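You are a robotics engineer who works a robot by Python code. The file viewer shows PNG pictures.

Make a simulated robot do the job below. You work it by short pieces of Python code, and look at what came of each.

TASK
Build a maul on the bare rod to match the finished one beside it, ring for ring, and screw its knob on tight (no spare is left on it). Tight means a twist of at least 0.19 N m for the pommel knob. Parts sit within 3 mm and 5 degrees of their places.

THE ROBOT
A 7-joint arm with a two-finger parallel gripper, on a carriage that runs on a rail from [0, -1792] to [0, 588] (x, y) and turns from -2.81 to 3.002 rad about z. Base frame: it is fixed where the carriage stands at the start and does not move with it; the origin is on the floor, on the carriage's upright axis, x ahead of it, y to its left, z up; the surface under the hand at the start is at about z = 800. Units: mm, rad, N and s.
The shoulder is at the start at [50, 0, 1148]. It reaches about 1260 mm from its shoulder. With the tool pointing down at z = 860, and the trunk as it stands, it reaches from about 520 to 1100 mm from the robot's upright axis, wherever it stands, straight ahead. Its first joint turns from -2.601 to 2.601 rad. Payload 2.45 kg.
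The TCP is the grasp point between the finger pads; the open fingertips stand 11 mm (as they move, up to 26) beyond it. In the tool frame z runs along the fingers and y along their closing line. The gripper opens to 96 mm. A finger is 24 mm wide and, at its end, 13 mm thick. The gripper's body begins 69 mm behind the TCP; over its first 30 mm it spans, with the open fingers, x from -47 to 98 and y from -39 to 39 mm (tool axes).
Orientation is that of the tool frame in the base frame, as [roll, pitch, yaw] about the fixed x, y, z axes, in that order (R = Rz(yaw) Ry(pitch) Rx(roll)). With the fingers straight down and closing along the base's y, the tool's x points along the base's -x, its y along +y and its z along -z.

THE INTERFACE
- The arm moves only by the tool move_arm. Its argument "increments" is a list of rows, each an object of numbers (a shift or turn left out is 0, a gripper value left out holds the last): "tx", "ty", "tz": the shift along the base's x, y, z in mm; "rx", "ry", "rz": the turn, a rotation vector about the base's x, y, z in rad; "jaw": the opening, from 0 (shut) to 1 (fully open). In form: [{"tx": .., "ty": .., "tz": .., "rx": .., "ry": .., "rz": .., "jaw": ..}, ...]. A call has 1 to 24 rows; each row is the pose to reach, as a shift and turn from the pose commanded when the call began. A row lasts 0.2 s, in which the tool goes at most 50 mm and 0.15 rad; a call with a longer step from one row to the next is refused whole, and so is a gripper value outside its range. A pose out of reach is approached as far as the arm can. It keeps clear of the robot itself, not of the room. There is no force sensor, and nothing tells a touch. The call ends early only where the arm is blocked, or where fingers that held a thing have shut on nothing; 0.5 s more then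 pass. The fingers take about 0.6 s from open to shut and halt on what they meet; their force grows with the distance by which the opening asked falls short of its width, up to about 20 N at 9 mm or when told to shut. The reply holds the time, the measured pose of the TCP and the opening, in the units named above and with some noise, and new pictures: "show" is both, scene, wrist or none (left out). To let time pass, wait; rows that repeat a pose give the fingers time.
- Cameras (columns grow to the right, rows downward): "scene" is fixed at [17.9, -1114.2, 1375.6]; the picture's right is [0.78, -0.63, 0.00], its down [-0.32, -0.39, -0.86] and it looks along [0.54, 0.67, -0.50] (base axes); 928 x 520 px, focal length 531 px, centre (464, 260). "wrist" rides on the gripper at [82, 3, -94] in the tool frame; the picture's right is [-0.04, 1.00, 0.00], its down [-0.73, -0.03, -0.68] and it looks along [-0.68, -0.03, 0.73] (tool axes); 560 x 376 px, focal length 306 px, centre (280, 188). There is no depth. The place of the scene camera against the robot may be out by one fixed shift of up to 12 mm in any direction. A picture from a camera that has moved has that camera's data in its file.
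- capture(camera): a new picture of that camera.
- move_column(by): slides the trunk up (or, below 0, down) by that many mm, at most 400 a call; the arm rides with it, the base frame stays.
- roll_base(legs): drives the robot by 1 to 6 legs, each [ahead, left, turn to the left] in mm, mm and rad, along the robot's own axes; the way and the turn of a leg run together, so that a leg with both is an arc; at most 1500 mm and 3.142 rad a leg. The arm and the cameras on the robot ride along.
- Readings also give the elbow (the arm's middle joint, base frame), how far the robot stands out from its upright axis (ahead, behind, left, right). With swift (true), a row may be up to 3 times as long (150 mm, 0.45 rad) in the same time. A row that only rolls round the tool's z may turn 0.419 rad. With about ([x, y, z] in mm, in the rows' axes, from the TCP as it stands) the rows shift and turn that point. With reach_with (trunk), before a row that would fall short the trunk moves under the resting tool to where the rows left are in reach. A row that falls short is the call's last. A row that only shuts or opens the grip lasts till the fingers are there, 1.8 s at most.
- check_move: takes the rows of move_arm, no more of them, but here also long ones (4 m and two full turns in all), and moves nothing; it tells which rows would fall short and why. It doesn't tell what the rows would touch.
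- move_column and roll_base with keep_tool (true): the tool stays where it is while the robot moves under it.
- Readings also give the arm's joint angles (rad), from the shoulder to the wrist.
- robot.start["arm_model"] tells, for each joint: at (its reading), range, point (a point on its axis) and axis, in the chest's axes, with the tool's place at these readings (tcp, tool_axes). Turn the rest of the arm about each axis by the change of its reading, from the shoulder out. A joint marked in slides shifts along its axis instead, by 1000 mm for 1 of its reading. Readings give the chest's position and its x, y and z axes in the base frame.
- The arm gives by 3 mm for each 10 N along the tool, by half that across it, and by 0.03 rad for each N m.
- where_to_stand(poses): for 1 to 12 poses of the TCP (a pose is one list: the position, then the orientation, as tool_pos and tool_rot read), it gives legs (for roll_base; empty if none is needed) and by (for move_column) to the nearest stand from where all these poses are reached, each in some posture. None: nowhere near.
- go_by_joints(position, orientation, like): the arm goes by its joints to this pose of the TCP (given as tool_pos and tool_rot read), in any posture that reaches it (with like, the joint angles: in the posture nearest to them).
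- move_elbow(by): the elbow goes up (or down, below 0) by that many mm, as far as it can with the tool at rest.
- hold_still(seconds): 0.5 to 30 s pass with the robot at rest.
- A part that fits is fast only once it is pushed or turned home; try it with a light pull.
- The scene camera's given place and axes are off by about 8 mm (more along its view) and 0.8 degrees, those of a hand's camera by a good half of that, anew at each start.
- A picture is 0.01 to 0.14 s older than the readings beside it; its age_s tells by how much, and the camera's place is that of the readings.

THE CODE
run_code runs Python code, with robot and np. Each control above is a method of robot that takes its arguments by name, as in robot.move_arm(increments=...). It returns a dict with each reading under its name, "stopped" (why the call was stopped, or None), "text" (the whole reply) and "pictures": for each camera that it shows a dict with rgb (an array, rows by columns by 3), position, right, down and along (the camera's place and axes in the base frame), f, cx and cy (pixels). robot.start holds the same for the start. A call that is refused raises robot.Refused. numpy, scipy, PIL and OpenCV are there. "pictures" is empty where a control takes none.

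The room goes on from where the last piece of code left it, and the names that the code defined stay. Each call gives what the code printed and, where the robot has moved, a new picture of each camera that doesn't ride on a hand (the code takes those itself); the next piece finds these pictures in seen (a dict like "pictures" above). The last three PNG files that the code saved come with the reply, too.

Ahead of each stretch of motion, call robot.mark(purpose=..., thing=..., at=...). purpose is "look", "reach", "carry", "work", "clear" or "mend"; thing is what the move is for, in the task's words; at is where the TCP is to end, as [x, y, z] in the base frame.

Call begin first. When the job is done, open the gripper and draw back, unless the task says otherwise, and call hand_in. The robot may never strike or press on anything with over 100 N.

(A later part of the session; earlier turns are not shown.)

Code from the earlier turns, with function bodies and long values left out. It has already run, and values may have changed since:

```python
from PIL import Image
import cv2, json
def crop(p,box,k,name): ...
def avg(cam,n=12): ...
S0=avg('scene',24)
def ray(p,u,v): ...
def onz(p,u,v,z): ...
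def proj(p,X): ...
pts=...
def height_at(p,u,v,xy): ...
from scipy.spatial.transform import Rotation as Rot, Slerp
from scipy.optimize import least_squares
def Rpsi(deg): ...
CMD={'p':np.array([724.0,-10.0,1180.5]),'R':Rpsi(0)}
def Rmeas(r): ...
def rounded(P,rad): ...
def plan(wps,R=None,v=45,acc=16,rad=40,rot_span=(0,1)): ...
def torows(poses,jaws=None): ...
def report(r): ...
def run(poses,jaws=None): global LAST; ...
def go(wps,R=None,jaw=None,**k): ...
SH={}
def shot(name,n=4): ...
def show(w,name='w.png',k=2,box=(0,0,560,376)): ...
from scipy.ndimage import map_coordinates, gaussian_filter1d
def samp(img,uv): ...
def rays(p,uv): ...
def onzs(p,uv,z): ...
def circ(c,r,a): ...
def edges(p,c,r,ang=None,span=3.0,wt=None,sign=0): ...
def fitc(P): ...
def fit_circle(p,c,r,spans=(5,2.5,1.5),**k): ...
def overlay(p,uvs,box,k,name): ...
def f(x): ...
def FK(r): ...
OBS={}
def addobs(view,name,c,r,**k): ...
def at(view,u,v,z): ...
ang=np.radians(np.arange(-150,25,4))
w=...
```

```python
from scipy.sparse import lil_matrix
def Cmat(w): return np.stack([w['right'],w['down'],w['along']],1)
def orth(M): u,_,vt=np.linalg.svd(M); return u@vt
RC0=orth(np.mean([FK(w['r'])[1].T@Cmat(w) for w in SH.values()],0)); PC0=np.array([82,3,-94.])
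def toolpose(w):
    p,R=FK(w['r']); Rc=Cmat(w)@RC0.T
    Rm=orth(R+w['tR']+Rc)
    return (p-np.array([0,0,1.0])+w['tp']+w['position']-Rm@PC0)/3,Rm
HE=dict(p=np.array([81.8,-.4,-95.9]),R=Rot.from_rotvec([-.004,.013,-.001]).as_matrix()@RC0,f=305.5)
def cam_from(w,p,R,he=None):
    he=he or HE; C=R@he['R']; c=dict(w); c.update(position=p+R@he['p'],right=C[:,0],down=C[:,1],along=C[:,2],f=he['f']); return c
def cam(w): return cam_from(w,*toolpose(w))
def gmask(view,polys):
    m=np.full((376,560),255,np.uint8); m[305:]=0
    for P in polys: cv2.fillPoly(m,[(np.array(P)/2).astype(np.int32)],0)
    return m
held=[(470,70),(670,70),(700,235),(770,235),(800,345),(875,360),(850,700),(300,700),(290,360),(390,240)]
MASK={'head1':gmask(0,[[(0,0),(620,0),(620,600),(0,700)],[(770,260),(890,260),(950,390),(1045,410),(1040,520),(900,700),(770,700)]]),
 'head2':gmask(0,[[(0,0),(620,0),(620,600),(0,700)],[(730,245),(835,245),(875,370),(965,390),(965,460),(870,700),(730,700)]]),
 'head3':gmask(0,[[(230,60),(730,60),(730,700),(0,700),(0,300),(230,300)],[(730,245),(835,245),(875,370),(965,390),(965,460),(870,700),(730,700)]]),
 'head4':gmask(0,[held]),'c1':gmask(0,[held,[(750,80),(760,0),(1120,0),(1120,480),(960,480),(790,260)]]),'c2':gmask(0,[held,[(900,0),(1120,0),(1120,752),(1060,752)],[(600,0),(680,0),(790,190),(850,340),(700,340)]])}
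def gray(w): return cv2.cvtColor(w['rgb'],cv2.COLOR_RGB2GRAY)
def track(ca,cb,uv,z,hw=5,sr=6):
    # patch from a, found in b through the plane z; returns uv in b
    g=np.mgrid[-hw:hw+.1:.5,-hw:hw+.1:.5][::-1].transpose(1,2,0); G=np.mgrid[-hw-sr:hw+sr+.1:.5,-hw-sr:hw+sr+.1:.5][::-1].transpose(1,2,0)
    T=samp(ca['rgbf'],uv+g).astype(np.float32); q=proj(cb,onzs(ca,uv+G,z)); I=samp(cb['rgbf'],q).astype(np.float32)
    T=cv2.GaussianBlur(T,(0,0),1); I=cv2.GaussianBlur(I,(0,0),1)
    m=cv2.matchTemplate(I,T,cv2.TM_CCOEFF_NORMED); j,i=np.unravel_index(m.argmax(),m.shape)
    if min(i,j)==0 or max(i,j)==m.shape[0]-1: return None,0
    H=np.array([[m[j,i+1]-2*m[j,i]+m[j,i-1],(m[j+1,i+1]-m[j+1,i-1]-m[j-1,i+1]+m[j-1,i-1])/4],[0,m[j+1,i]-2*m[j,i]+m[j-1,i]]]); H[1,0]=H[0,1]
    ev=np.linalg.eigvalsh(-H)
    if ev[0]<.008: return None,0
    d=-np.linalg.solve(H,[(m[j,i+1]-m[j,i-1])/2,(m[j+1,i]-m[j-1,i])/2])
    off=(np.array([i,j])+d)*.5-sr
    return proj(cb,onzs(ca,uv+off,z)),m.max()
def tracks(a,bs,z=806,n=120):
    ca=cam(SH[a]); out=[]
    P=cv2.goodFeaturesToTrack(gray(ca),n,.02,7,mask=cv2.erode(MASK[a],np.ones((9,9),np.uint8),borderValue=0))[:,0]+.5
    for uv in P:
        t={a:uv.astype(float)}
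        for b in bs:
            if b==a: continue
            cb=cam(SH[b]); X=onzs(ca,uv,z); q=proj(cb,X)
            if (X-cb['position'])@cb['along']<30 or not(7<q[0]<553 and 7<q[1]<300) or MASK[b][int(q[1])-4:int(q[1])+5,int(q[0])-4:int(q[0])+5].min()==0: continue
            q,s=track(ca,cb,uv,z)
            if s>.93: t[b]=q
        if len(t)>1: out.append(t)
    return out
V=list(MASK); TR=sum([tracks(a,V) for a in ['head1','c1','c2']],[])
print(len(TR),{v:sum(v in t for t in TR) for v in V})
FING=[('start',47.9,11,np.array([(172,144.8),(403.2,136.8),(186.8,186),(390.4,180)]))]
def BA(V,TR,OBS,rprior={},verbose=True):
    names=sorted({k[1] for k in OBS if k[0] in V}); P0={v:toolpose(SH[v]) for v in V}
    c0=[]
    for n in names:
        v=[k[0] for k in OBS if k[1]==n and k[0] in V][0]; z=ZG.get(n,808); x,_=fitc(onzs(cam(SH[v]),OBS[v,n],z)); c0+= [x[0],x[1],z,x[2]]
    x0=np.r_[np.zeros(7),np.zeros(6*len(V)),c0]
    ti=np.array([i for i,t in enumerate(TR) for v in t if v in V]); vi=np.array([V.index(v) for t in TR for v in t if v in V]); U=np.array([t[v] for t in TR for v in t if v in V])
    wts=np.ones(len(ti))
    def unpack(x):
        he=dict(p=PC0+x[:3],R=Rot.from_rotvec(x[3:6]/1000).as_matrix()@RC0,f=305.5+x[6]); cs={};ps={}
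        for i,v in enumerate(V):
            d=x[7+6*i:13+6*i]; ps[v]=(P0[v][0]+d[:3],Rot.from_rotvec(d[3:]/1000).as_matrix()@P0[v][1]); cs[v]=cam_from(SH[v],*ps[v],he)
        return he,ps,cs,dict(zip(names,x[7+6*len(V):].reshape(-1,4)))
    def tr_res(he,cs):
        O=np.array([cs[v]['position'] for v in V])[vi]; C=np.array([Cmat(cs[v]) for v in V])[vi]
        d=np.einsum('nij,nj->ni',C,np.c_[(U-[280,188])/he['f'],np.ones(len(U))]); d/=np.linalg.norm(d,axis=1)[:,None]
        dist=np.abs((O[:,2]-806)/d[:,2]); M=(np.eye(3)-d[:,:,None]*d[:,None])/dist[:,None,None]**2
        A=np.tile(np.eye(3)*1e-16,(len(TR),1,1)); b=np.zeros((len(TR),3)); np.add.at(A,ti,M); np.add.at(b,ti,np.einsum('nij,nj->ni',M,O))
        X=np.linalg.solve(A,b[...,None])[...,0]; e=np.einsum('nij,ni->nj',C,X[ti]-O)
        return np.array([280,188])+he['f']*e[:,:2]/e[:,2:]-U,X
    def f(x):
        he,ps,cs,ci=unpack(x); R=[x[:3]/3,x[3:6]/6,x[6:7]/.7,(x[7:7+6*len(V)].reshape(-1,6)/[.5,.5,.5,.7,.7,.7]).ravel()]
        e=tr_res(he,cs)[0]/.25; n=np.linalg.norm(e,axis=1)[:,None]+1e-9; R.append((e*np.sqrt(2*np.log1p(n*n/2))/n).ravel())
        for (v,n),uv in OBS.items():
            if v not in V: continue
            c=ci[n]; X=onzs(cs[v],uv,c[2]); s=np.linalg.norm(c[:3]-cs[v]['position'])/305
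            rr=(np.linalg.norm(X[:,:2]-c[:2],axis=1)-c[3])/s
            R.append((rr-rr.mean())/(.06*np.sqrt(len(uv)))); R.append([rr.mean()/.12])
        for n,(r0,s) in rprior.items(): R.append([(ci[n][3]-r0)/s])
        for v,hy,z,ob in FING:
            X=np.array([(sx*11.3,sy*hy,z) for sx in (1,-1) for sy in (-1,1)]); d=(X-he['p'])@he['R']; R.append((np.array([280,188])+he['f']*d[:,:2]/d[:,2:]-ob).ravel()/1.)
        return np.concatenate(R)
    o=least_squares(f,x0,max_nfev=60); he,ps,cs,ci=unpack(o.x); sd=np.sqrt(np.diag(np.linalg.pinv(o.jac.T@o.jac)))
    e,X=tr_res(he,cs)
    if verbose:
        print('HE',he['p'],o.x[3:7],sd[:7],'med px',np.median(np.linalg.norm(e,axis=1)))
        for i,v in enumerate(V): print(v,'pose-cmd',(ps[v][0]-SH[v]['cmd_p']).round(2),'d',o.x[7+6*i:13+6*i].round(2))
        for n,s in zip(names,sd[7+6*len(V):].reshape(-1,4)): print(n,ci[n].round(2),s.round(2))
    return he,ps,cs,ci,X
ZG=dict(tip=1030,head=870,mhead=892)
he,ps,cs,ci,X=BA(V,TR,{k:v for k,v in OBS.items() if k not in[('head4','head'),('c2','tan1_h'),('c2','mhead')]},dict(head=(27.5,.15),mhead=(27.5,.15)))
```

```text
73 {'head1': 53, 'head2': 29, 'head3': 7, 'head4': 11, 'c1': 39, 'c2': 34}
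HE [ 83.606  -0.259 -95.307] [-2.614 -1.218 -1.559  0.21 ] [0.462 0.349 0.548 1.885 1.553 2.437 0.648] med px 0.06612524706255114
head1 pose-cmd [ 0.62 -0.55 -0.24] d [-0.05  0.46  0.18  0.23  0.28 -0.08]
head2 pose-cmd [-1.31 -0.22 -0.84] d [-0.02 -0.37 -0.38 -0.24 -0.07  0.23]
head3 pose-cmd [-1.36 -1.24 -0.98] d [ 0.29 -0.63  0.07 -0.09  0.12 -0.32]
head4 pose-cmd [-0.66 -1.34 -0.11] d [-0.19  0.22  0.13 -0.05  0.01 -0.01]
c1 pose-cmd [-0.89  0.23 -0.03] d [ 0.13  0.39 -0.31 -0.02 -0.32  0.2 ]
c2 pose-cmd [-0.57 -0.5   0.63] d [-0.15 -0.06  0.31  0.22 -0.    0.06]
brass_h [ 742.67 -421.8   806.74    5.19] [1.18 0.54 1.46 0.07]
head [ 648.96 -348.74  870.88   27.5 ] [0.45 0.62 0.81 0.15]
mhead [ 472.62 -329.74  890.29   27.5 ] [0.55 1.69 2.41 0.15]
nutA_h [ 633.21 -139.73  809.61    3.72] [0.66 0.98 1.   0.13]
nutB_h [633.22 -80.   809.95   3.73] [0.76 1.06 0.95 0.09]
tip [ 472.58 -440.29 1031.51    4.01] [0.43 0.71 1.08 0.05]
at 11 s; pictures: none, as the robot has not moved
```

```python
HE=he
for v in ['head4','c1','c2']:
    c=cam_from(SH[v],*ps['head4'])
    a=fit_circle(c,[649,-348.7,870.9],27.5,spans=(3,2,1.5)); h=fit_circle(c,[649,-348.7,870.9],5.3,spans=(2,1.5))
    b=fit_circle(c,[649,-348.7,800.9],27.5,ang=np.radians(np.arange(-185,-54,3)),spans=(3,2,1.5),wt=(1,1,1),sign=-1)
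    Xb=onzs(c,b['uv'],800.9); ob=least_squares(lambda x:np.linalg.norm(Xb[:,:2]-x,axis=1)-a['r'],[649,-348.7])
    print(v,a['c'],a['r'],h['c'],h['r'],b['c'],b['r'],ob.x)
def sil(c,xy,r,zs,span=2.5,wt=None):
    out=[]
    d=np.array(xy)-c['position'][:2]; D=np.linalg.norm(d); a0=np.arctan2(d[1],d[0])
    for sg in (1,-1):
        a=a0+sg*(np.pi/2+np.arcsin(r/D)); P=np.c_[np.tile(np.array(xy)+r*np.array([np.cos(a),np.sin(a)]),(len(zs),1)),zs]
        uv=proj(c,P); t=proj(c,P+[0,0,1])-uv; n=np.c_[t[:,1],-t[:,0]]; n/=np.linalg.norm(n,axis=1)[:,None]
        s=np.arange(-span-1,span+1.01,.1); g=gaussian_filter1d(samp(c['rgbf'],uv[:,None]+s[None,:,None]*n[:,None]),5,axis=1,order=1)
        m=np.linalg.norm(g,axis=2) if wt is None else np.abs(g@np.array(wt,float)); m[:,:10]=0;m[:,-10:]=0
        q=uv+s[m.argmax(1)][:,None]*n; dd=rays(c,q); out.append((q,D*np.sin(np.arctan2(dd[:,1],dd[:,0])-a0),m.max(1)*10))
    return out
zs=np.arange(850,1020,10.)
for v in ['c1','c2']:
    o=sil(cs[v],ci['tip'][:2],5,zs); print(v); print(np.c_[zs,o[0][1],o[1][1],o[0][2],o[1][2]].round(2))
crop(SH['c1'],(445,25,500,75),18,'a.png')
```

```text
head4 [ 649.062 -348.794  870.9  ] 27.473622601758315 [ 649.122 -348.784  870.9  ] 5.357533625565566 [ 648.089 -350.481  800.9  ] 26.926938987010697 [ 648.423 -349.918]
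c1 [ 649.08  -348.852  870.9  ] 27.47168516124835 [ 649.135 -348.804  870.9  ] 5.338589017990112 [ 647.968 -350.762  800.9  ] 26.71066016118994 [ 648.434 -349.977]
c2 [ 649.111 -348.842  870.9  ] 27.4827405716273 [ 649.139 -348.805  870.9  ] 5.339832017684298 [ 647.966 -350.639  800.9  ] 26.828522095836004 [ 648.365 -349.966]
c1
[[ 850.      4.34   -3.47    0.71    1.1 ]
 [ 860.      6.6    -3.92    1.07    1.52]
 [ 870.      6.55   -6.46    1.9     1.49]
 [ 880.      3.97   -6.09    4.21    0.79]
 [ 890.      3.53   -3.45    6.39    1.27]
 [ 900.      4.89   -3.74    1.97    4.83]
 [ 910.      5.44   -4.36    2.84    7.67]
 [ 920.      6.05   -5.      2.11   12.37]
 [ 930.      5.56   -5.11    1.61   10.23]
 [ 940.      5.39   -5.      0.49    6.73]
 [ 950.      5.19   -4.3     1.26    7.08]
 [ 960.      4.95   -5.      8.59    6.62]
 [ 970.      4.91   -4.95   11.34    6.91]
 [ 980.      5.12   -4.91   14.27   14.09]
 [ 990.      5.08   -5.98   27.03    6.78]
 [1000.      5.04   -4.96   33.43   10.66]
 [1010.      5.04   -5.     37.62   16.29]]
c2
[[ 850.      5.1    -4.9    87.03   98.1 ]
 [ 860.      7.24   -6.76  125.66   90.72]
 [ 870.      5.09   -4.71   29.14   26.89]
 [ 880.      5.09   -4.63   28.5    18.13]
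 [ 890.      5.     -5.18   31.63   23.34]
 [ 900.      4.91   -5.18   34.27   43.88]
 [ 910.      5.17   -5.09   43.17   24.79]
 [ 920.      5.08   -4.92   36.27   17.81]
 [ 930.      5.16   -5.     32.01   20.78]
 [ 940.      5.08   -5.     34.93   25.96]
 [ 950.      5.15   -5.     33.64   28.6 ]
 [ 960.      4.86   -5.15   29.26   28.43]
 [ 970.      4.86   -5.     32.66   28.85]
 [ 980.      5.     -5.14   35.69   39.04]
 [ 990.      4.94   -5.07   40.95   42.  ]
 [1000.      5.13   -5.2    49.17   38.92]
 [1010.      4.94   -5.19   71.39   49.61]]
at 11 s; pictures: a.png
```

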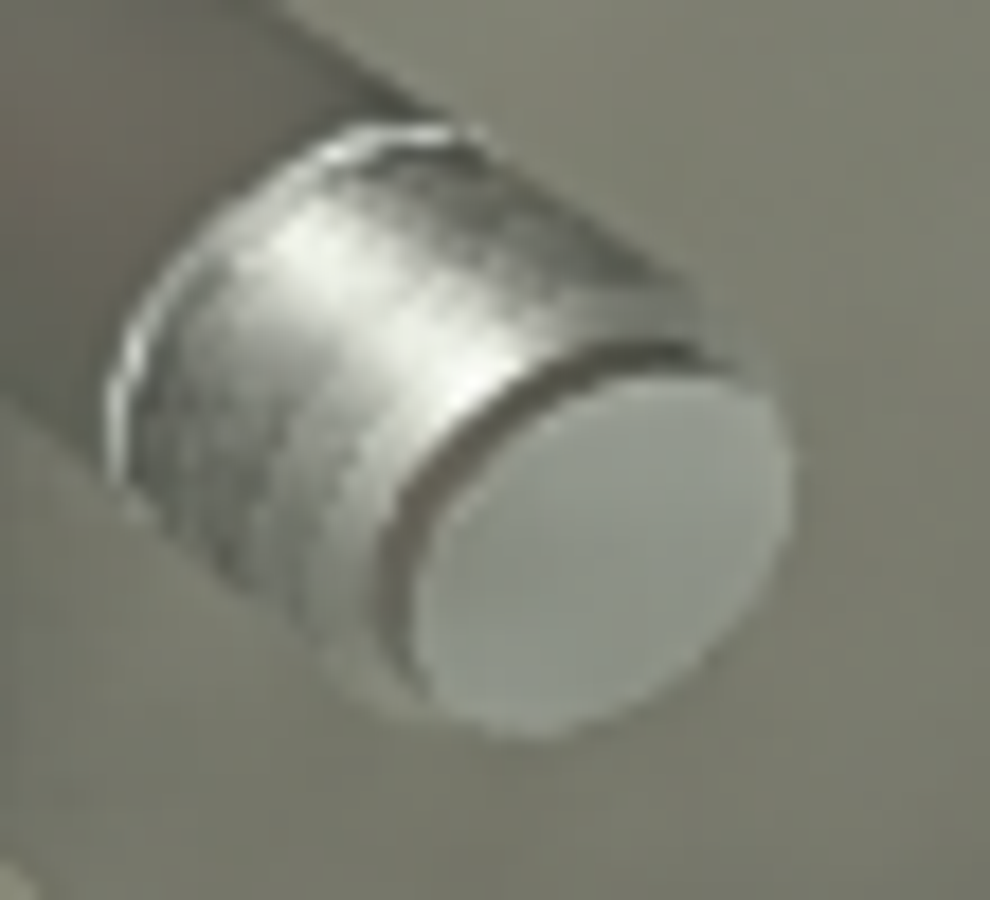

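```python
p4,R4=ps['head4']; hb=R4.T@(np.array([649.1,-348.8,797.0])-p4); hax=R4.T@np.array([0,0,1.]); print(hb,hax)
TIP=ci['tip'][:3].copy()
p2,R2=ps['c2']; cur=p2+R2@hb; print('bottom now',cur,'axis',R2@hax)
d=TIP-cur; d[2]=-2
r=go([CMD['p']+d],v=25,acc=10)
w=shot('c3',8); show(w)
MASK['c3']=gmask(0,[held,[(800,0),(1120,0),(1120,752),(1000,752)],[(540,0),(590,0),(590,100),(540,100)]])
V=list(MASK); TR=sum([tracks(a,V) for a in ['head1','c1','c2','c3']],[])
print(len(TR),{v:sum(v in t for t in TR) for v in V})
```

```text
[ 1.827 -0.078 74.9  ] [ 0.003  0.001 -1.   ]
bottom now [ 506.595 -454.134 1040.73 ] axis [-0.003 -0.002  1.   ]
t 12.3 cmd [ 474.  -438.2 1113. ] err [-0.9 -0.8 -0.8] rot err [-0.    -0.001  0.   ] grip 54.9 chest [0.1, 0.1, 1148.8] stopped None
116 {'head1': 55, 'head2': 30, 'head3': 8, 'head4': 11, 'c1': 50, 'c2': 78, 'c3': 57}
at 12 s; pictures: scene, w.png
```

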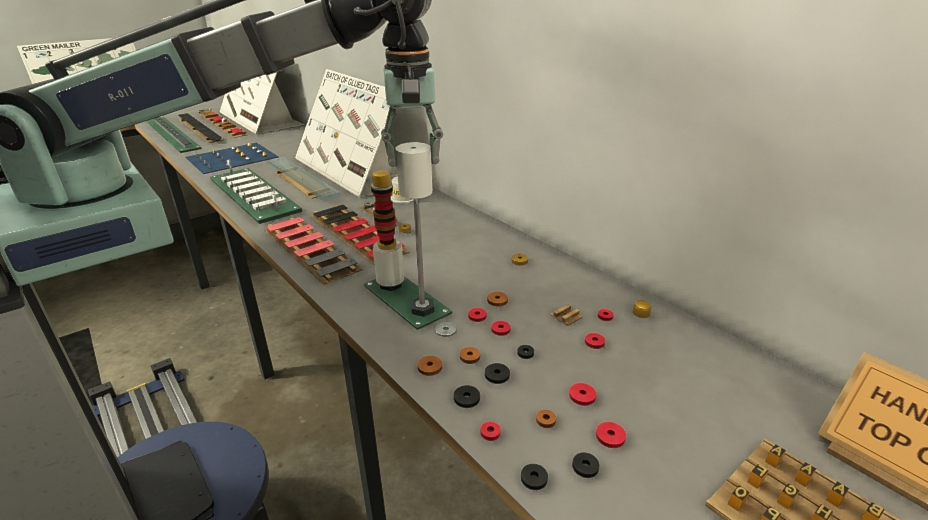

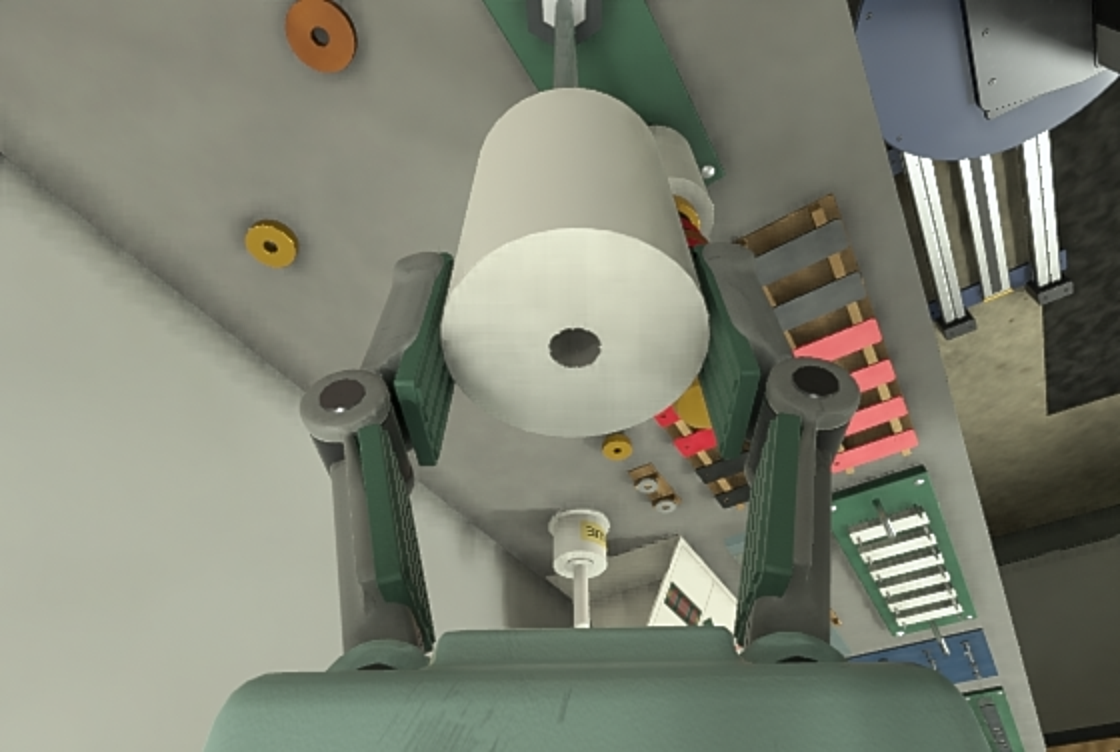

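```python
def addobs(view,name,c,r,**k):
    o=fit_circle(cam(SH[view]),c,r,**k); uv=o['uv']; uv=uv[(uv[:,1]>2)&(uv[:,0]>2)&(uv[:,0]<558)]; OBS[(view,name)]=uv; print(view,name,o['c'].round(2),round(o['r'],2),round(o['mad'],3),len(uv)); return o
def at(view,u,v,z): return onz(cam(SH[view]),u,v,z)
for k in [('head4','head'),('c2','mhead')]: OBS.pop(k,None)
addobs('c3','tan1_h',at('c3',160,18.5,806),5.2,spans=(2,1.5,1)); addobs('c3','brass_h',at('c3',135,123.3,806),5.2,spans=(2,1.5,1))
he,ps,cs,ci,X=BA(V,TR,OBS,dict(head=(27.5,.1),mhead=(27.5,.15),tip=(4,.05)))
HE=he; TIP=ci['tip'][:3].copy()
c=cam_from(SH['c3'],*ps['head4']); a=fit_circle(c,ci['head'][:3],27.5,spans=(3,2,1.5)); 
top=c['position']+(a['c']-c['position'])*27.5/a['r']
p4,R4=ps['head4']; hb=R4.T@(top-[0,0,74]-p4); print(hb)
p,R=ps['c3']; print('bottom',p+R@hb,'tip',TIP,'diff',TIP-(p+R@hb))
zs=np.arange(870,950,6.); o=sil(cs['c3'],(p+R@hb)[:2],5,zs); print(np.median(o[0][1]),np.median(o[1][1]))
```

```text
c3 tan1_h [ 603.33 -501.86  806.  ] 5.25 0.109 72
c3 brass_h [ 742.27 -421.77  806.  ] 4.7 0.171 70
HE [ 83.617  -0.17  -95.236] [-1.941 -1.643 -1.444  0.09 ] [0.458 0.322 0.543 1.784 1.451 2.246 0.634] med px 0.056213922950668314
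head1 pose-cmd [ 0.59 -0.59 -0.27] d [-0.08  0.41  0.14  0.19  0.34  0.12]
head2 pose-cmd [-1.32 -0.28 -0.83] d [-0.04 -0.43 -0.37 -0.27 -0.05  0.17]
head3 pose-cmd [-1.35 -1.17 -1.  ] d [ 0.3  -0.57  0.05 -0.08  0.17 -0.33]
head4 pose-cmd [-0.64 -1.29 -0.14] d [-0.17  0.27  0.1   0.04  0.04 -0.05]
c1 pose-cmd [-0.99  0.2  -0.14] d [ 0.03  0.35 -0.42  0.01 -0.3   0.12]
c2 pose-cmd [-0.76 -0.5   0.51] d [-0.34 -0.06  0.2   0.09 -0.03 -0.09]
c3 pose-cmd [-0.69  0.42 -0.25] d [ 0.3   0.03  0.3   0.07 -0.16  0.14]
brass_h [ 743.02 -421.77  806.4     5.17] [1.13 0.54 1.4  0.06]
head [ 648.96 -348.69  870.88   27.5 ] [0.42 0.55 0.71 0.1 ]
mhead [ 472.64 -329.79  890.19   27.5 ] [0.54 1.68 2.4  0.15]
nutA_h [ 633.27 -139.92  809.76    3.72] [0.63 0.93 0.98 0.12]
nutB_h [633.27 -80.21 810.11   3.73] [0.72 0.99 0.92 0.09]
tan1_h [ 605.04 -501.77  803.81    5.3 ] [1.26 0.57 2.97 0.13]
tip [ 472.45 -440.22 1031.21    4.01] [0.4  0.65 1.   0.04]
[ 1.808 -0.103 75.074]
bottom [ 472.505 -439.399 1037.677] tip [ 472.449 -440.221 1031.211] diff [-0.055 -0.822 -6.465]
4.544504134340921 -5.234408397327879
at 12 s; pictures: none, as the robot has not moved
```

```python
p=CMD['p']+[0,-.7,0]
r=run([(p-[0,0,d],CMD['R']) for d in (1.5,4,7,10,13,17,20)])
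w=shot('c4',4); show(w)
c=cam_from(w,*ps['head4']); a=fit_circle(c,ci['head'][:3],27.5,spans=(4,2,1.5)); print(a['c'],a['r'],a['mad']); print(toolpose(w)[0]-CMD['p'])
```

```text
t 14.1 cmd [ 474.  -438.9 1093. ] err [-0.8  0.5 -0.5] rot err [-0.    -0.001  0.   ] grip 54.9 chest [0.0, -0.0, 1148.8] stopped None
[ 649.112 -348.786  870.876] 27.467539225305952 0.07118498536880402
[-0.099  0.53   0.394]
at 14 s; pictures: scene, w.png
```

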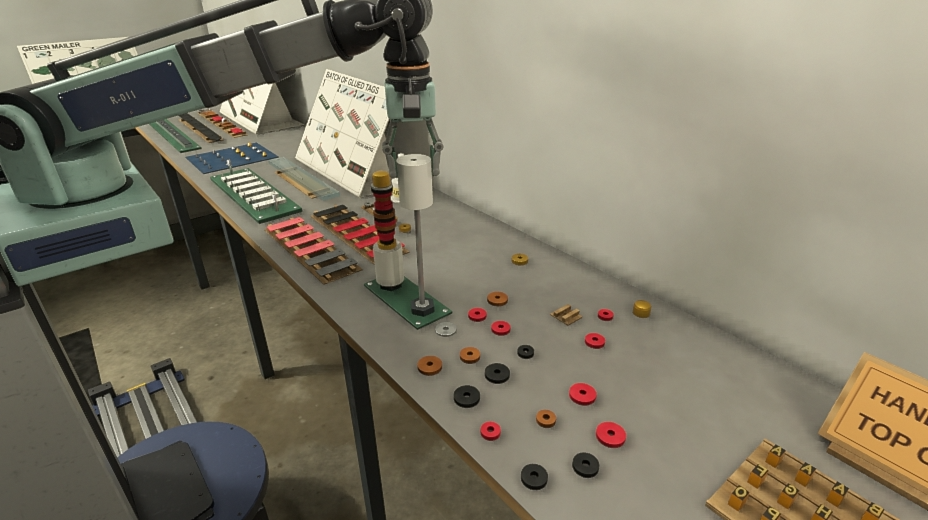

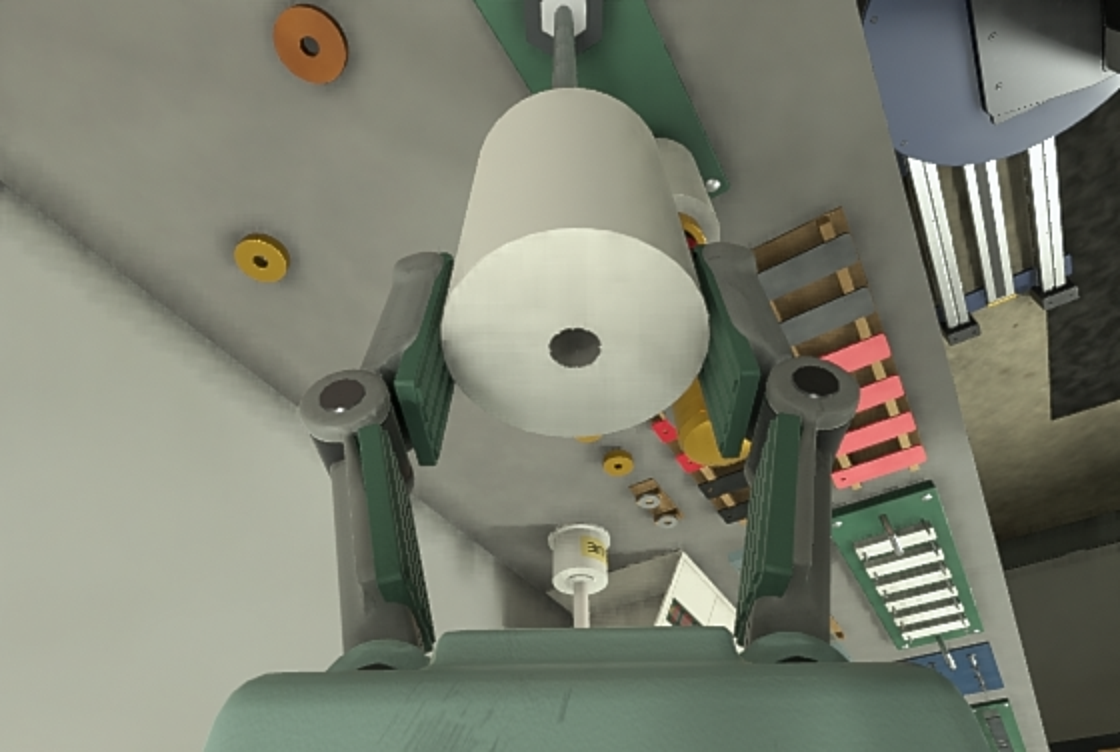

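```python
robot.mark(purpose='carry',thing='maul head',at=[474,-439,974])
r=go([(473.9,-439.0,974)],v=20,acc=7)
w=shot('c5',6); show(w)
c=cam_from(w,*ps['head4']); a=fit_circle(c,ci['head'][:3],27.5,spans=(4,2,1.5)); print(a['c'],a['r'],a['mad']); print(toolpose(w)[0]-CMD['p'])
```

```text
t 16.4 cmd [ 473.9 -439.   974. ] err [-1.1  1.8 -2.1] rot err [-0.001 -0.002  0.   ] grip 54.9 chest [0.1, -0.0, 1148.8] stopped None
[ 649.209 -348.432  870.876] 27.41389195032871 0.07279499974344716
[-1.366  1.144 -1.493]
at 16 s; pictures: scene, w.png
```

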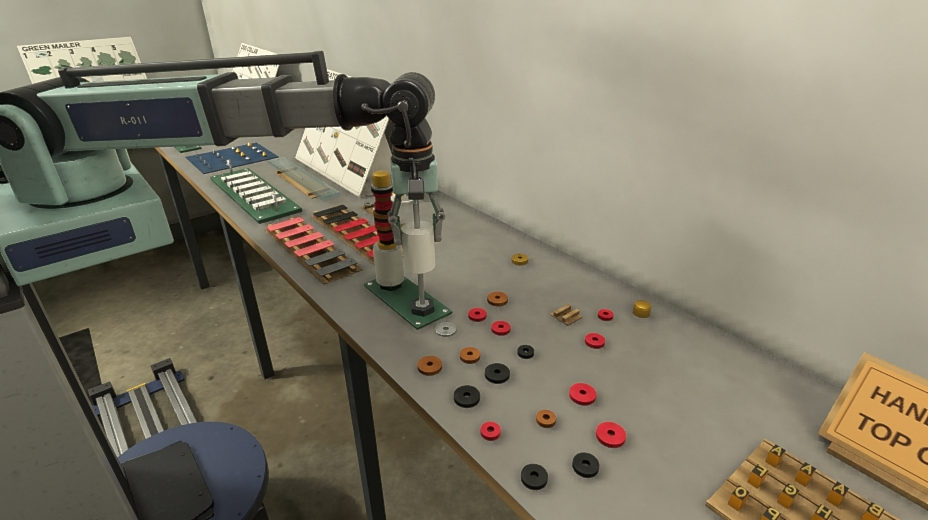

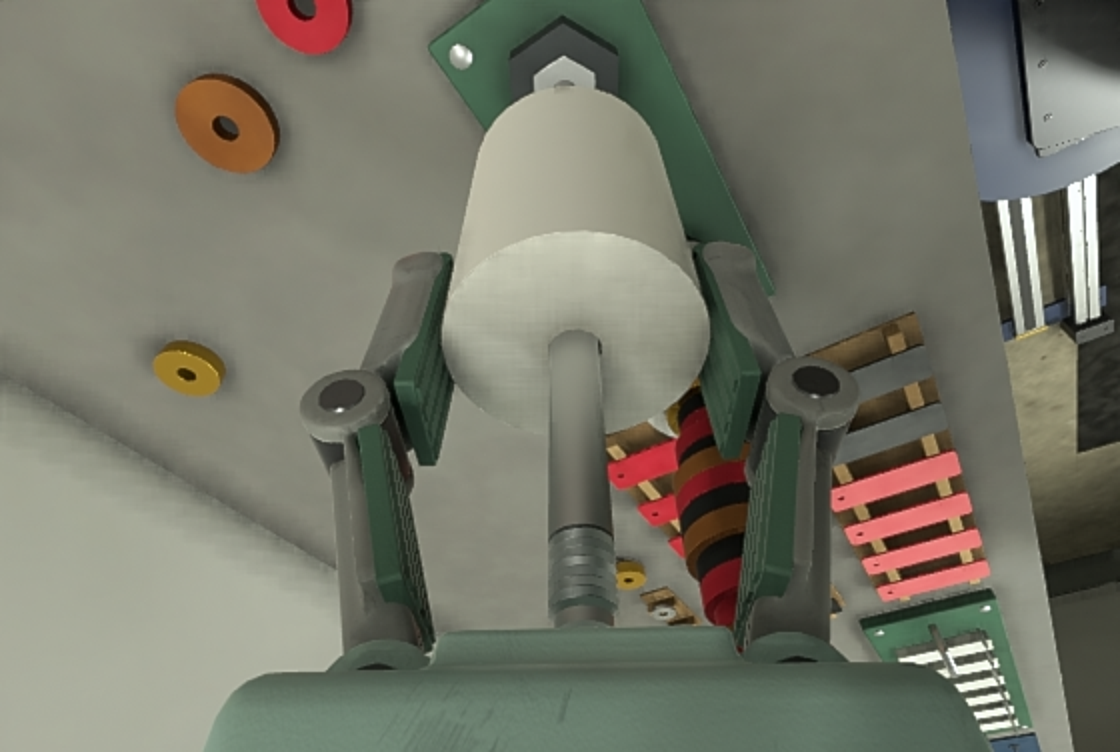

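```python
robot.mark(purpose='clear',thing='maul head',at=[474,-439,1075])
def grip(mm): return run([(CMD['p'].copy(),CMD['R'])],{0:mm})
r=grip(70)
w=shot('c6',12); show(w)
crop(w,(290,110,400,330),5,'a.png')
```

```text
t 17.1 cmd [ 473.9 -439.   974. ] err [-1.1  1.7 -2.1] rot err [-0.001 -0.002  0.   ] grip 70.5 chest [0.0, 0.1, 1148.8] stopped None
at 17 s; pictures: scene, w.png, a.png
```

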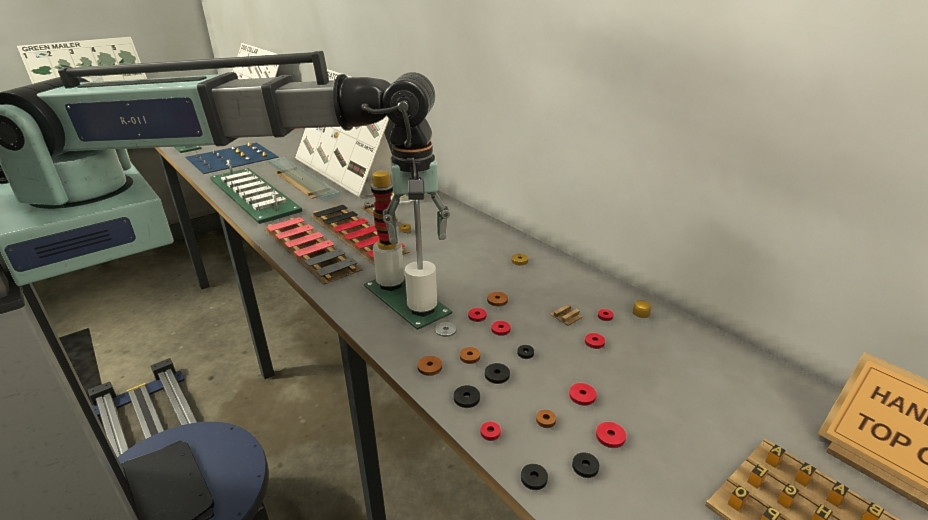

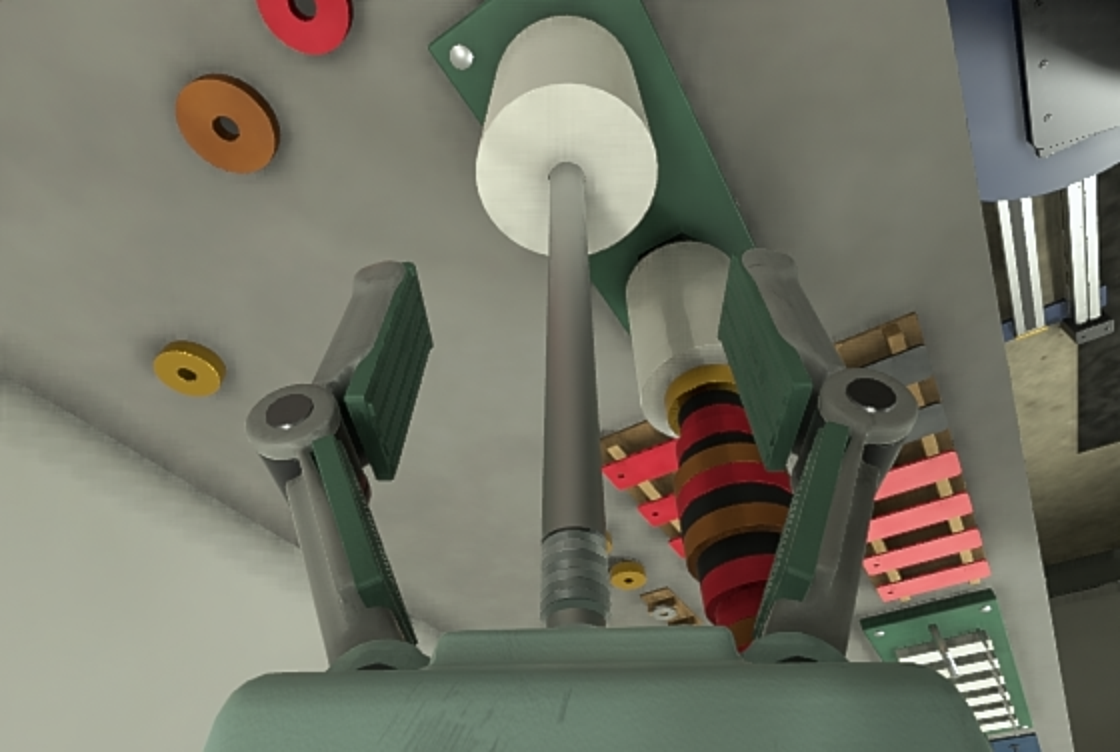

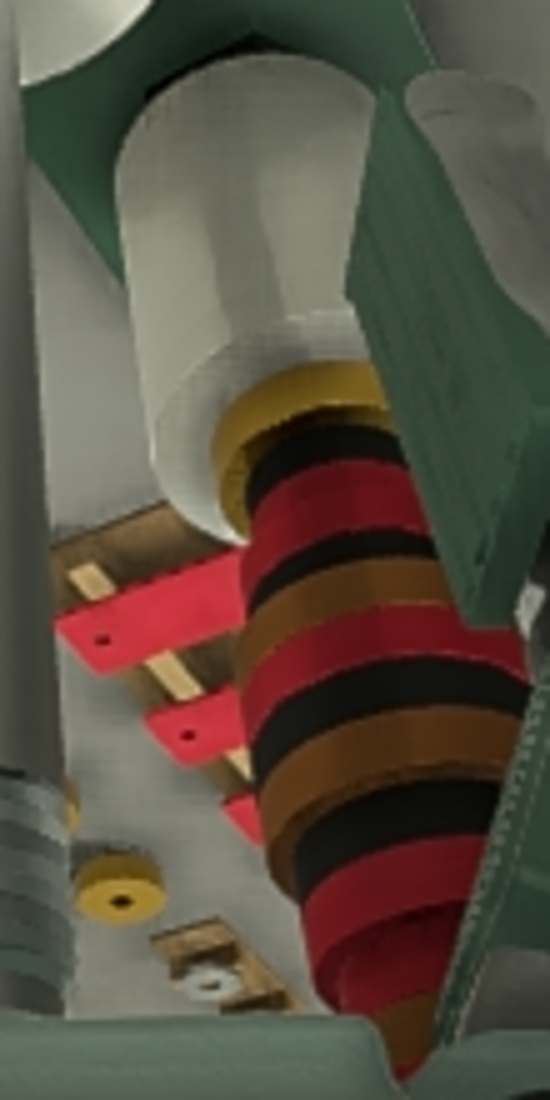

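```python
c6=cam(SH['c6'])
a=fit_circle(c6,[472.5,-440.2,892],27.5,spans=(6,3,1.5)); print(a['c'],a['r'],c6['position']+(a['c']-c6['position'])*27.5/a['r'])
for nm,uv,r0 in [('tan1',(113,64),20),('brass',(93.5,187.3),17)]:
    a=fit_circle(c6,onz(c6,*uv,806),r0,spans=(2,1.5,1)); print(nm,a['c'],a['r'],a['mad'])
def rectify(c,xy,name,k=6,z0=875,z1=1050):
    d=np.array(xy)-c['position'][:2]; d/=np.linalg.norm(d); n=np.array([d[1],-d[0]])
    zz,ll=np.meshgrid(np.arange(z1,z0-30,-1/k),np.arange(-32,32,1/k),indexing='ij')
    P=np.stack([xy[0]+ll*n[0],xy[1]+ll*n[1],zz],-1)
    return np.clip(255*(samp(c['rgbf'],proj(c,P))/255)**.7,0,255).astype(np.uint8)
MXY=(472.6,-330)
ims=[rectify(c,MXY,'') for c in (cs['c1'],c6)]+[rectify(S0,(451,-350),'')]
Image.fromarray(np.hstack(ims)).save('a.png')
```

```text
[ 472.767 -439.924  892.   ] 27.30795401139275 [ 473.061 -439.428  890.764]
tan1 [ 603.927 -501.578  806.   ] 19.74759483922956 0.08301055947663549
brass [ 743.187 -421.404  806.   ] 17.914829362817994 0.12725526708096346
at 17 s; pictures: a.png
```

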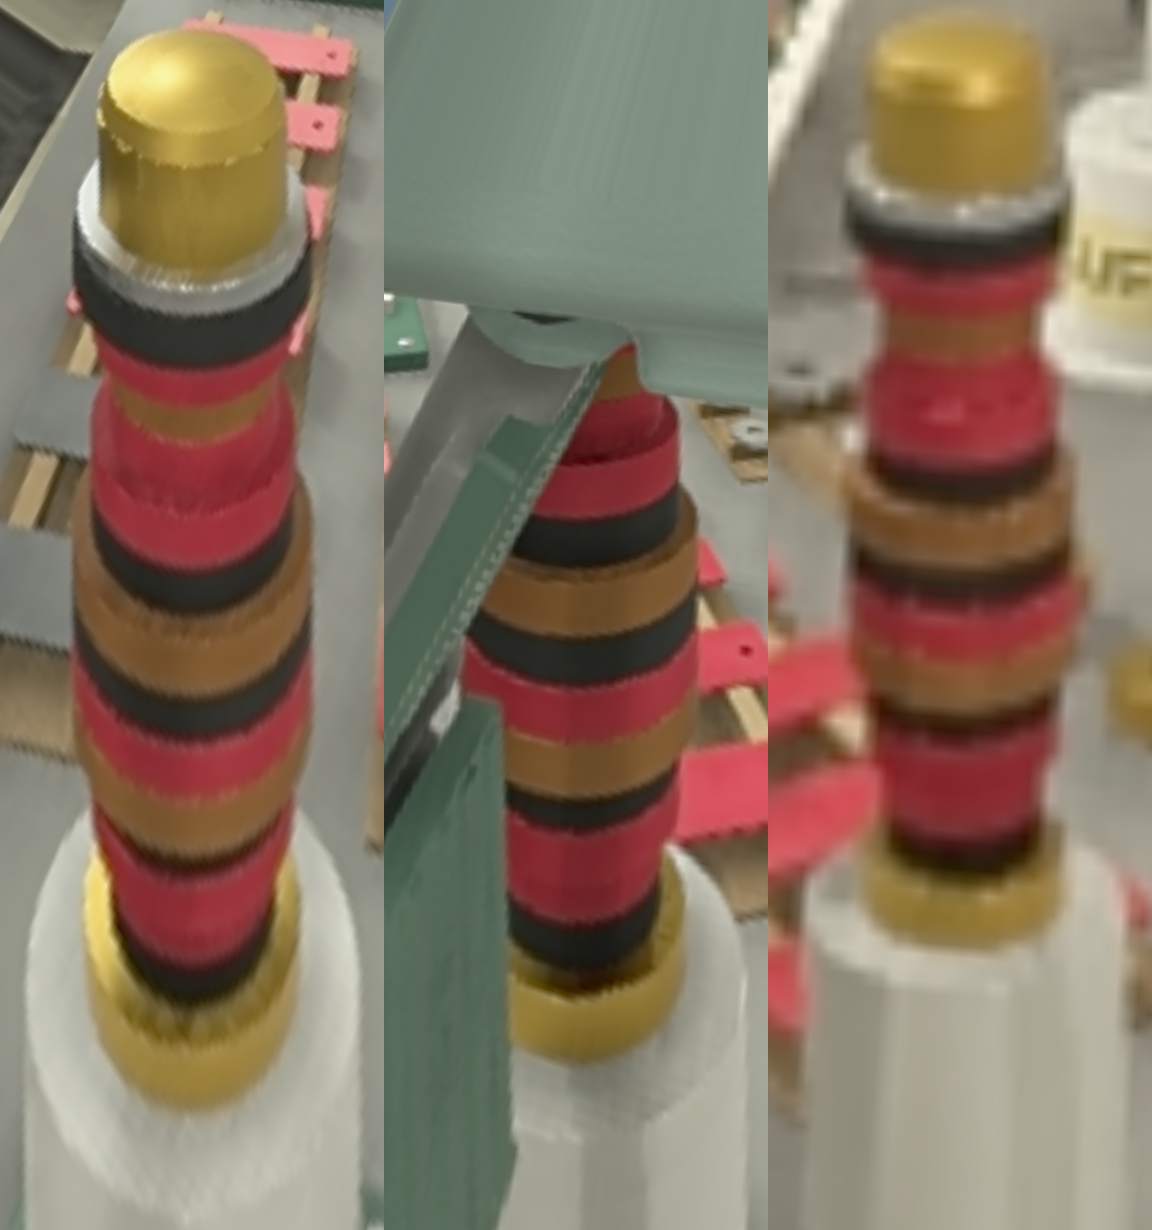

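```python
SEQ=[('k',28),('r',28),('r',34),('k',34),('t',40),('r',40),('k',40),('t',40),('k',34),('r',34),('r',28),('t',28),('r',34),('k',40)]
COL=dict(k=(45,45,45),r=(165,45,60),t=(145,95,50),b=(170,140,50),w=(190,190,175),s=(170,175,180))
def stack(z0=890.7,tc=8,t=8,tw=3,seq=SEQ):
    L=[('w',27.5,z0-74,z0),('b',18,z0,z0+tc)]; z=z0+tc
    for c,d in seq: L.append((c,d/2,z,z+t)); z+=t
    return L+[('s',19,z,z+tw),('b',15.5,z+tw,z+tw+20)]
def render(o,d,xy,L):
    best=np.full(d.shape[:-1],np.inf); img=np.full(d.shape,110.)
    q=o[:2]-xy; A=(d[...,:2]**2).sum(-1); B=d[...,:2]@q
    for c,r,za,zb in L:
        disc=B*B-A*(q@q-r*r); s=np.sqrt(np.maximum(disc,0)); t0,t1=(-B-s)/A,(-B+s)/A
        ta,tb=(zb-o[2])/d[...,2],(za-o[2])/d[...,2]; tn=np.maximum(t0,ta); hit=(disc>0)&(tn<np.minimum(t1,tb))&(tn<best)
        best[hit]=tn[hit]; img[hit]=np.array(COL[c])*np.where(ta>t0,.8,1)[hit][:,None]
    return img.astype(np.uint8)
def rect_render(c,xy,L,k=6,z0=875,z1=1050):
    d=np.array(xy)-c['position'][:2]; d/=np.linalg.norm(d); n=np.array([d[1],-d[0]])
    zz,ll=np.meshgrid(np.arange(z1,z0-30,-1/k),np.arange(-32,32,1/k),indexing='ij')
    P=np.stack([xy[0]+ll*n[0],xy[1]+ll*n[1],zz],-1); return render(c['position'],P-c['position'],np.array(xy),L)
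out=[]
for c in (cs['c1'],c6):
    a=rectify(c,MXY,''); b=rect_render(c,MXY,stack()); e=cv2.Canny(b,10,20)>0; a2=a.copy(); a2[e]=(0,255,255); out+=[a2,b]
Image.fromarray(np.hstack(out)).save('a.png')
```

```text
at 17 s; pictures: a.png
```

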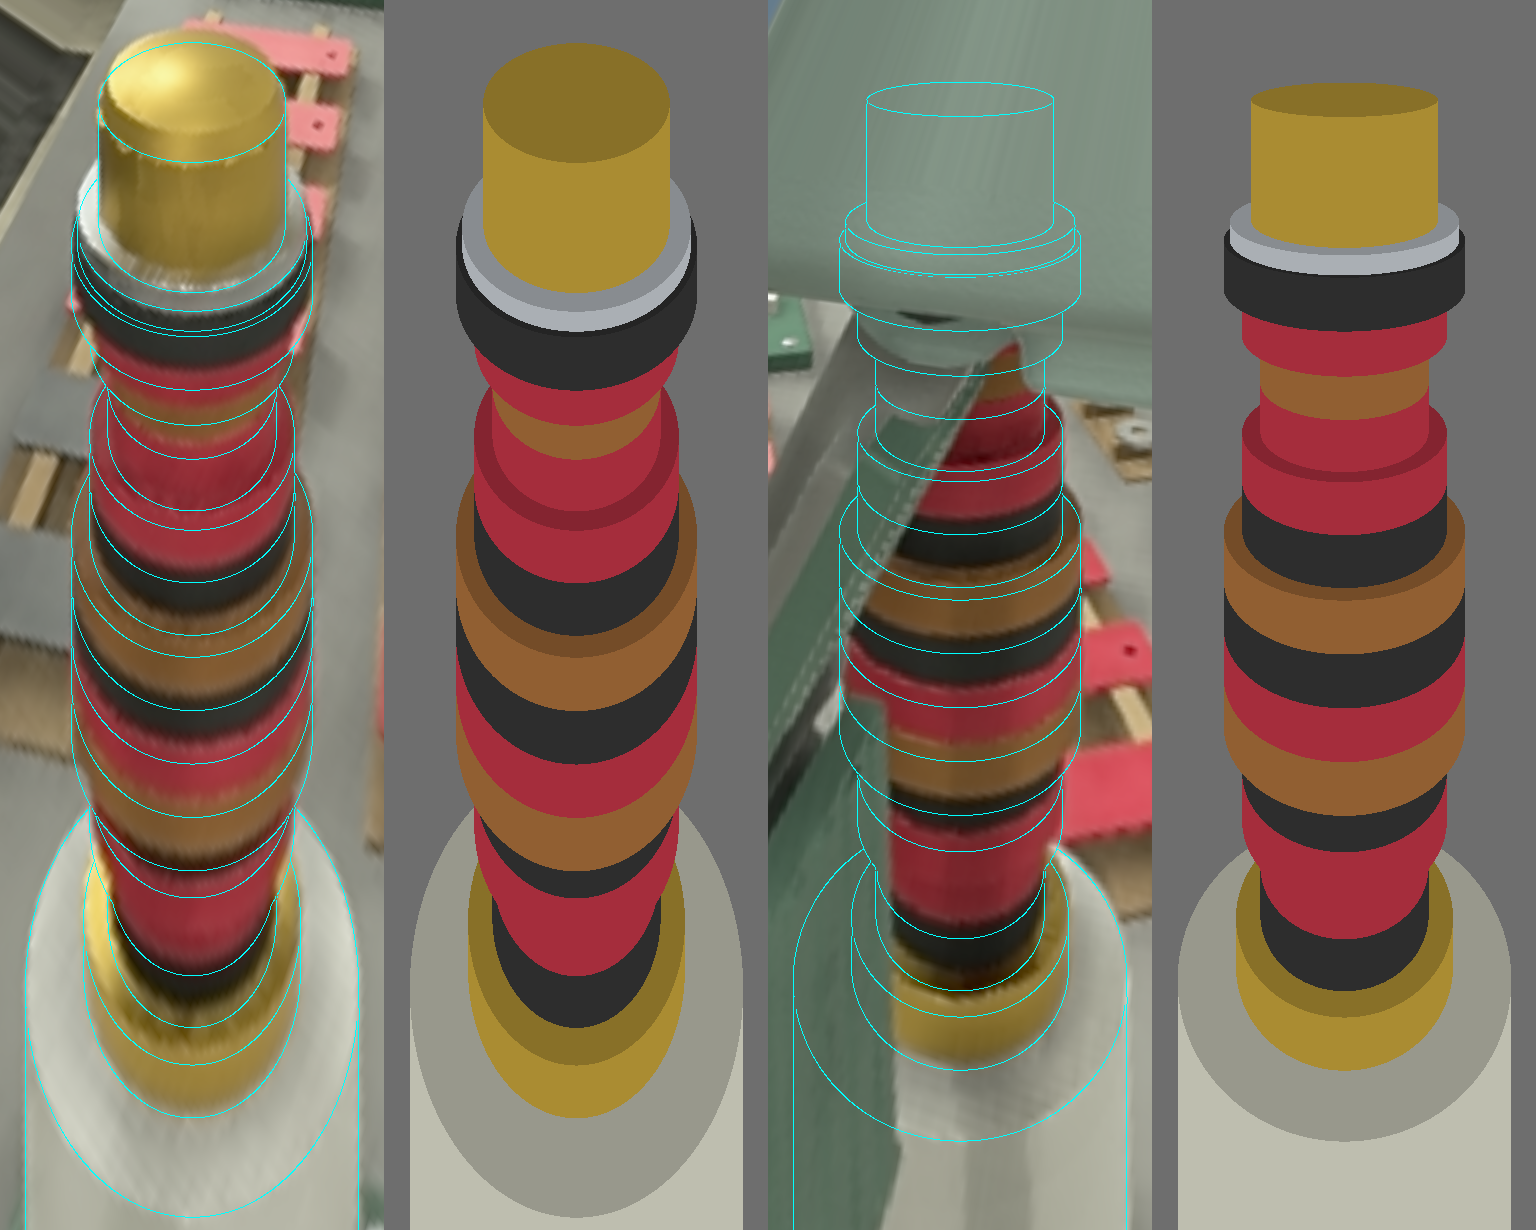

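```python
S2=avg('scene',16)
kn=[((743,-421.7,806.6),(400+480/4,200+231/4),5.3),((604.5,-501.7,804.7),(400+390/4,200+389/4),5.3),((633.3,-139.9,809.8),(360+537/12,160+795/12),0),((472.5,-440.2,1031.3),(340+456/6,150+272/6),0),((472.6,-330,1039),(360+250/12,160+172/12),0)]
a=fit_circle(S2,onz(S2,420.5,268.3,891),27.5,spans=(3,1.5),ang=np.radians(np.r_[-100:30:5,80:200:5])); kn.append(((472.8,-439.8,891),proj(S2,a['c']),0))
a=fit_circle(c6,onz(c6,152,2.5,804.7),17,ang=np.radians(np.arange(-30,110,4)),spans=(4,2,1)); print('red1',a['c'],a['r']); kn.append((a['c'],(400+310/4,200+453/4),0))
def scam(x,S=S2):
    c=dict(S); Q=Rot.from_rotvec(x[3:]/1000).as_matrix(); c.update(position=S['position']+x[:3],right=Q@S['right'],down=Q@S['down'],along=Q@S['along']); return c
o=least_squares(lambda x:np.r_[np.concatenate([(proj(scam(x),X)-uv)/.3 for X,uv,_ in kn]),x[:3]/10,x[3:]/12],np.zeros(6)); XS=o.x; print(XS,o.fun.round(1))
SC=scam(XS); RING={}; uvs=[]
for k,(a,b,wd) in pts.items():
    if k in('brassA','head','knob'): continue
    z={'washer':799.7,'brassB':806.7}.get(k,804.7)
    X=onz(SC,400+a/4,200+b/4,z); r0=wd/8*((X-SC['position'])@SC['along'])/SC['f']
    az=np.degrees(np.arctan2(*(X-SC['position'])[1::-1]))
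    q=fit_circle(SC,X,r0,ang=np.radians(az+np.arange(-92,93,4)),spans=(1.5,1)); RING[k]=np.r_[(X[:2]+q['c'][:2])/2,z]; uvs.append(q['uv']); print(k,X.round(1),q['c'].round(1),round(2*q['r'],1))
print('knob',onz(SC,400+968/4,200+450/4,797),'wall',onz(SC,440,190,797),onz(SC,830,385,797))
crop(S2,(330,60,470,340),4,'a.png')
out=[]
for c in (cs['c1'],c6):
    a=rectify(c,MXY,''); b=rect_render(c,MXY,stack(891.5,10)); e=cv2.Canny(b,10,20)>0; a2=a.copy(); a2[e]=(0,255,255); out+=[a2]
Image.fromarray(np.hstack(out)).save('b.png')
for v,hy,L,Rr in [('start',47.9,(172,144.8),(403.2,136.8)),('head3',40,(140+217/4,50+343/4),(140+958/4,50+318/4)),('head4',27.45,(140+343/4,20+430/4),(140+828/4,20+412/4))]:
    for uv in (L,Rr):
        d=HE['R']@np.r_[(np.array(uv)-[280,188])/HE['f'],1]; print(v,hy,HE['p']+d*(11.3-HE['p'][0])/d[0])
```

```text
red1 [ 541.284 -516.107  804.7  ] 17.036818808558326
[ 4.897 -6.754  0.839 10.138  3.862 -5.216] [-0.2 -0.6 -0.1 -0.1  0.5  1.3  0.6  2.1 -0.5 -3.1  0.3  1.2 -0.6 -0.9  0.5 -0.7  0.1  0.8  0.3 -0.4]
brassB [ 742.5 -422.5  806.7] [ 743.2 -421.6  806.7] 34.3
tan1 [ 604.5 -501.8  804.7] [ 604.2 -502.6  804.7] 39.4
red1 [ 541.  -516.9  804.7] [ 541.2 -516.5  804.7] 32.5
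red2 [ 546.9 -574.1  804.7] [ 546.8 -574.2  804.7] 32.8
washer [ 472.2 -510.6  799.7] [ 473.1 -509.8  799.7] 36.5
red3 [ 720.2 -668.2  804.7] [ 720.6 -668.2  804.7] 26.6
red4 [ 646.1 -702.9  804.7] [ 646.1 -703.4  804.7] 32.8
blk1 [ 534.8 -647.9  804.7] [ 534.9 -648.2  804.7] 27.0
tan2 [ 458.3 -594.7  804.7] [ 457.9 -595.1  804.7] 33.0
tan3 [ 391.8 -573.1  804.7] [ 391.7 -573.4  804.7] 39.4
blk2 [ 463.  -656.3  804.7] [ 463.  -656.4  804.7] 39.2
blk3 [ 393.8 -664.5  804.7] [ 393.8 -664.9  804.7] 39.3
red5 [ 531.1 -772.   804.7] [ 530.9 -772.7  804.7] 39.1
tan4 [ 452.8 -770.9  804.7] [ 452.9 -771.1  804.7] 27.1
red6 [ 376.8 -737.   804.7] [ 376.6 -737.6  804.7] 27.4
red7 [ 500.1 -847.5  804.7] [ 499.8 -848.1  804.7] 39.2
blk4 [ 434.1 -857.9  804.7] [ 434.1 -858.4  804.7] 33.3
blk5 [ 370.2 -827.7  804.7] [ 369.6 -828.6  804.7] 33.9
knob [ 783.49  -703.163  797.   ] wall [853.903  13.335 797.   ] [  841.17  -1000.226   797.   ]
start 47.9 [ 11.3   -48.161  11.371]
start 47.9 [11.3   48.277 11.764]
head3 40 [ 11.3   -40.048  17.751]
head3 40 [11.3   39.999 17.867]
head4 27.45 [ 11.3   -27.036  23.65 ]
head4 27.45 [11.3   27.115 24.015]
at 17 s; pictures: a.png, b.png
```

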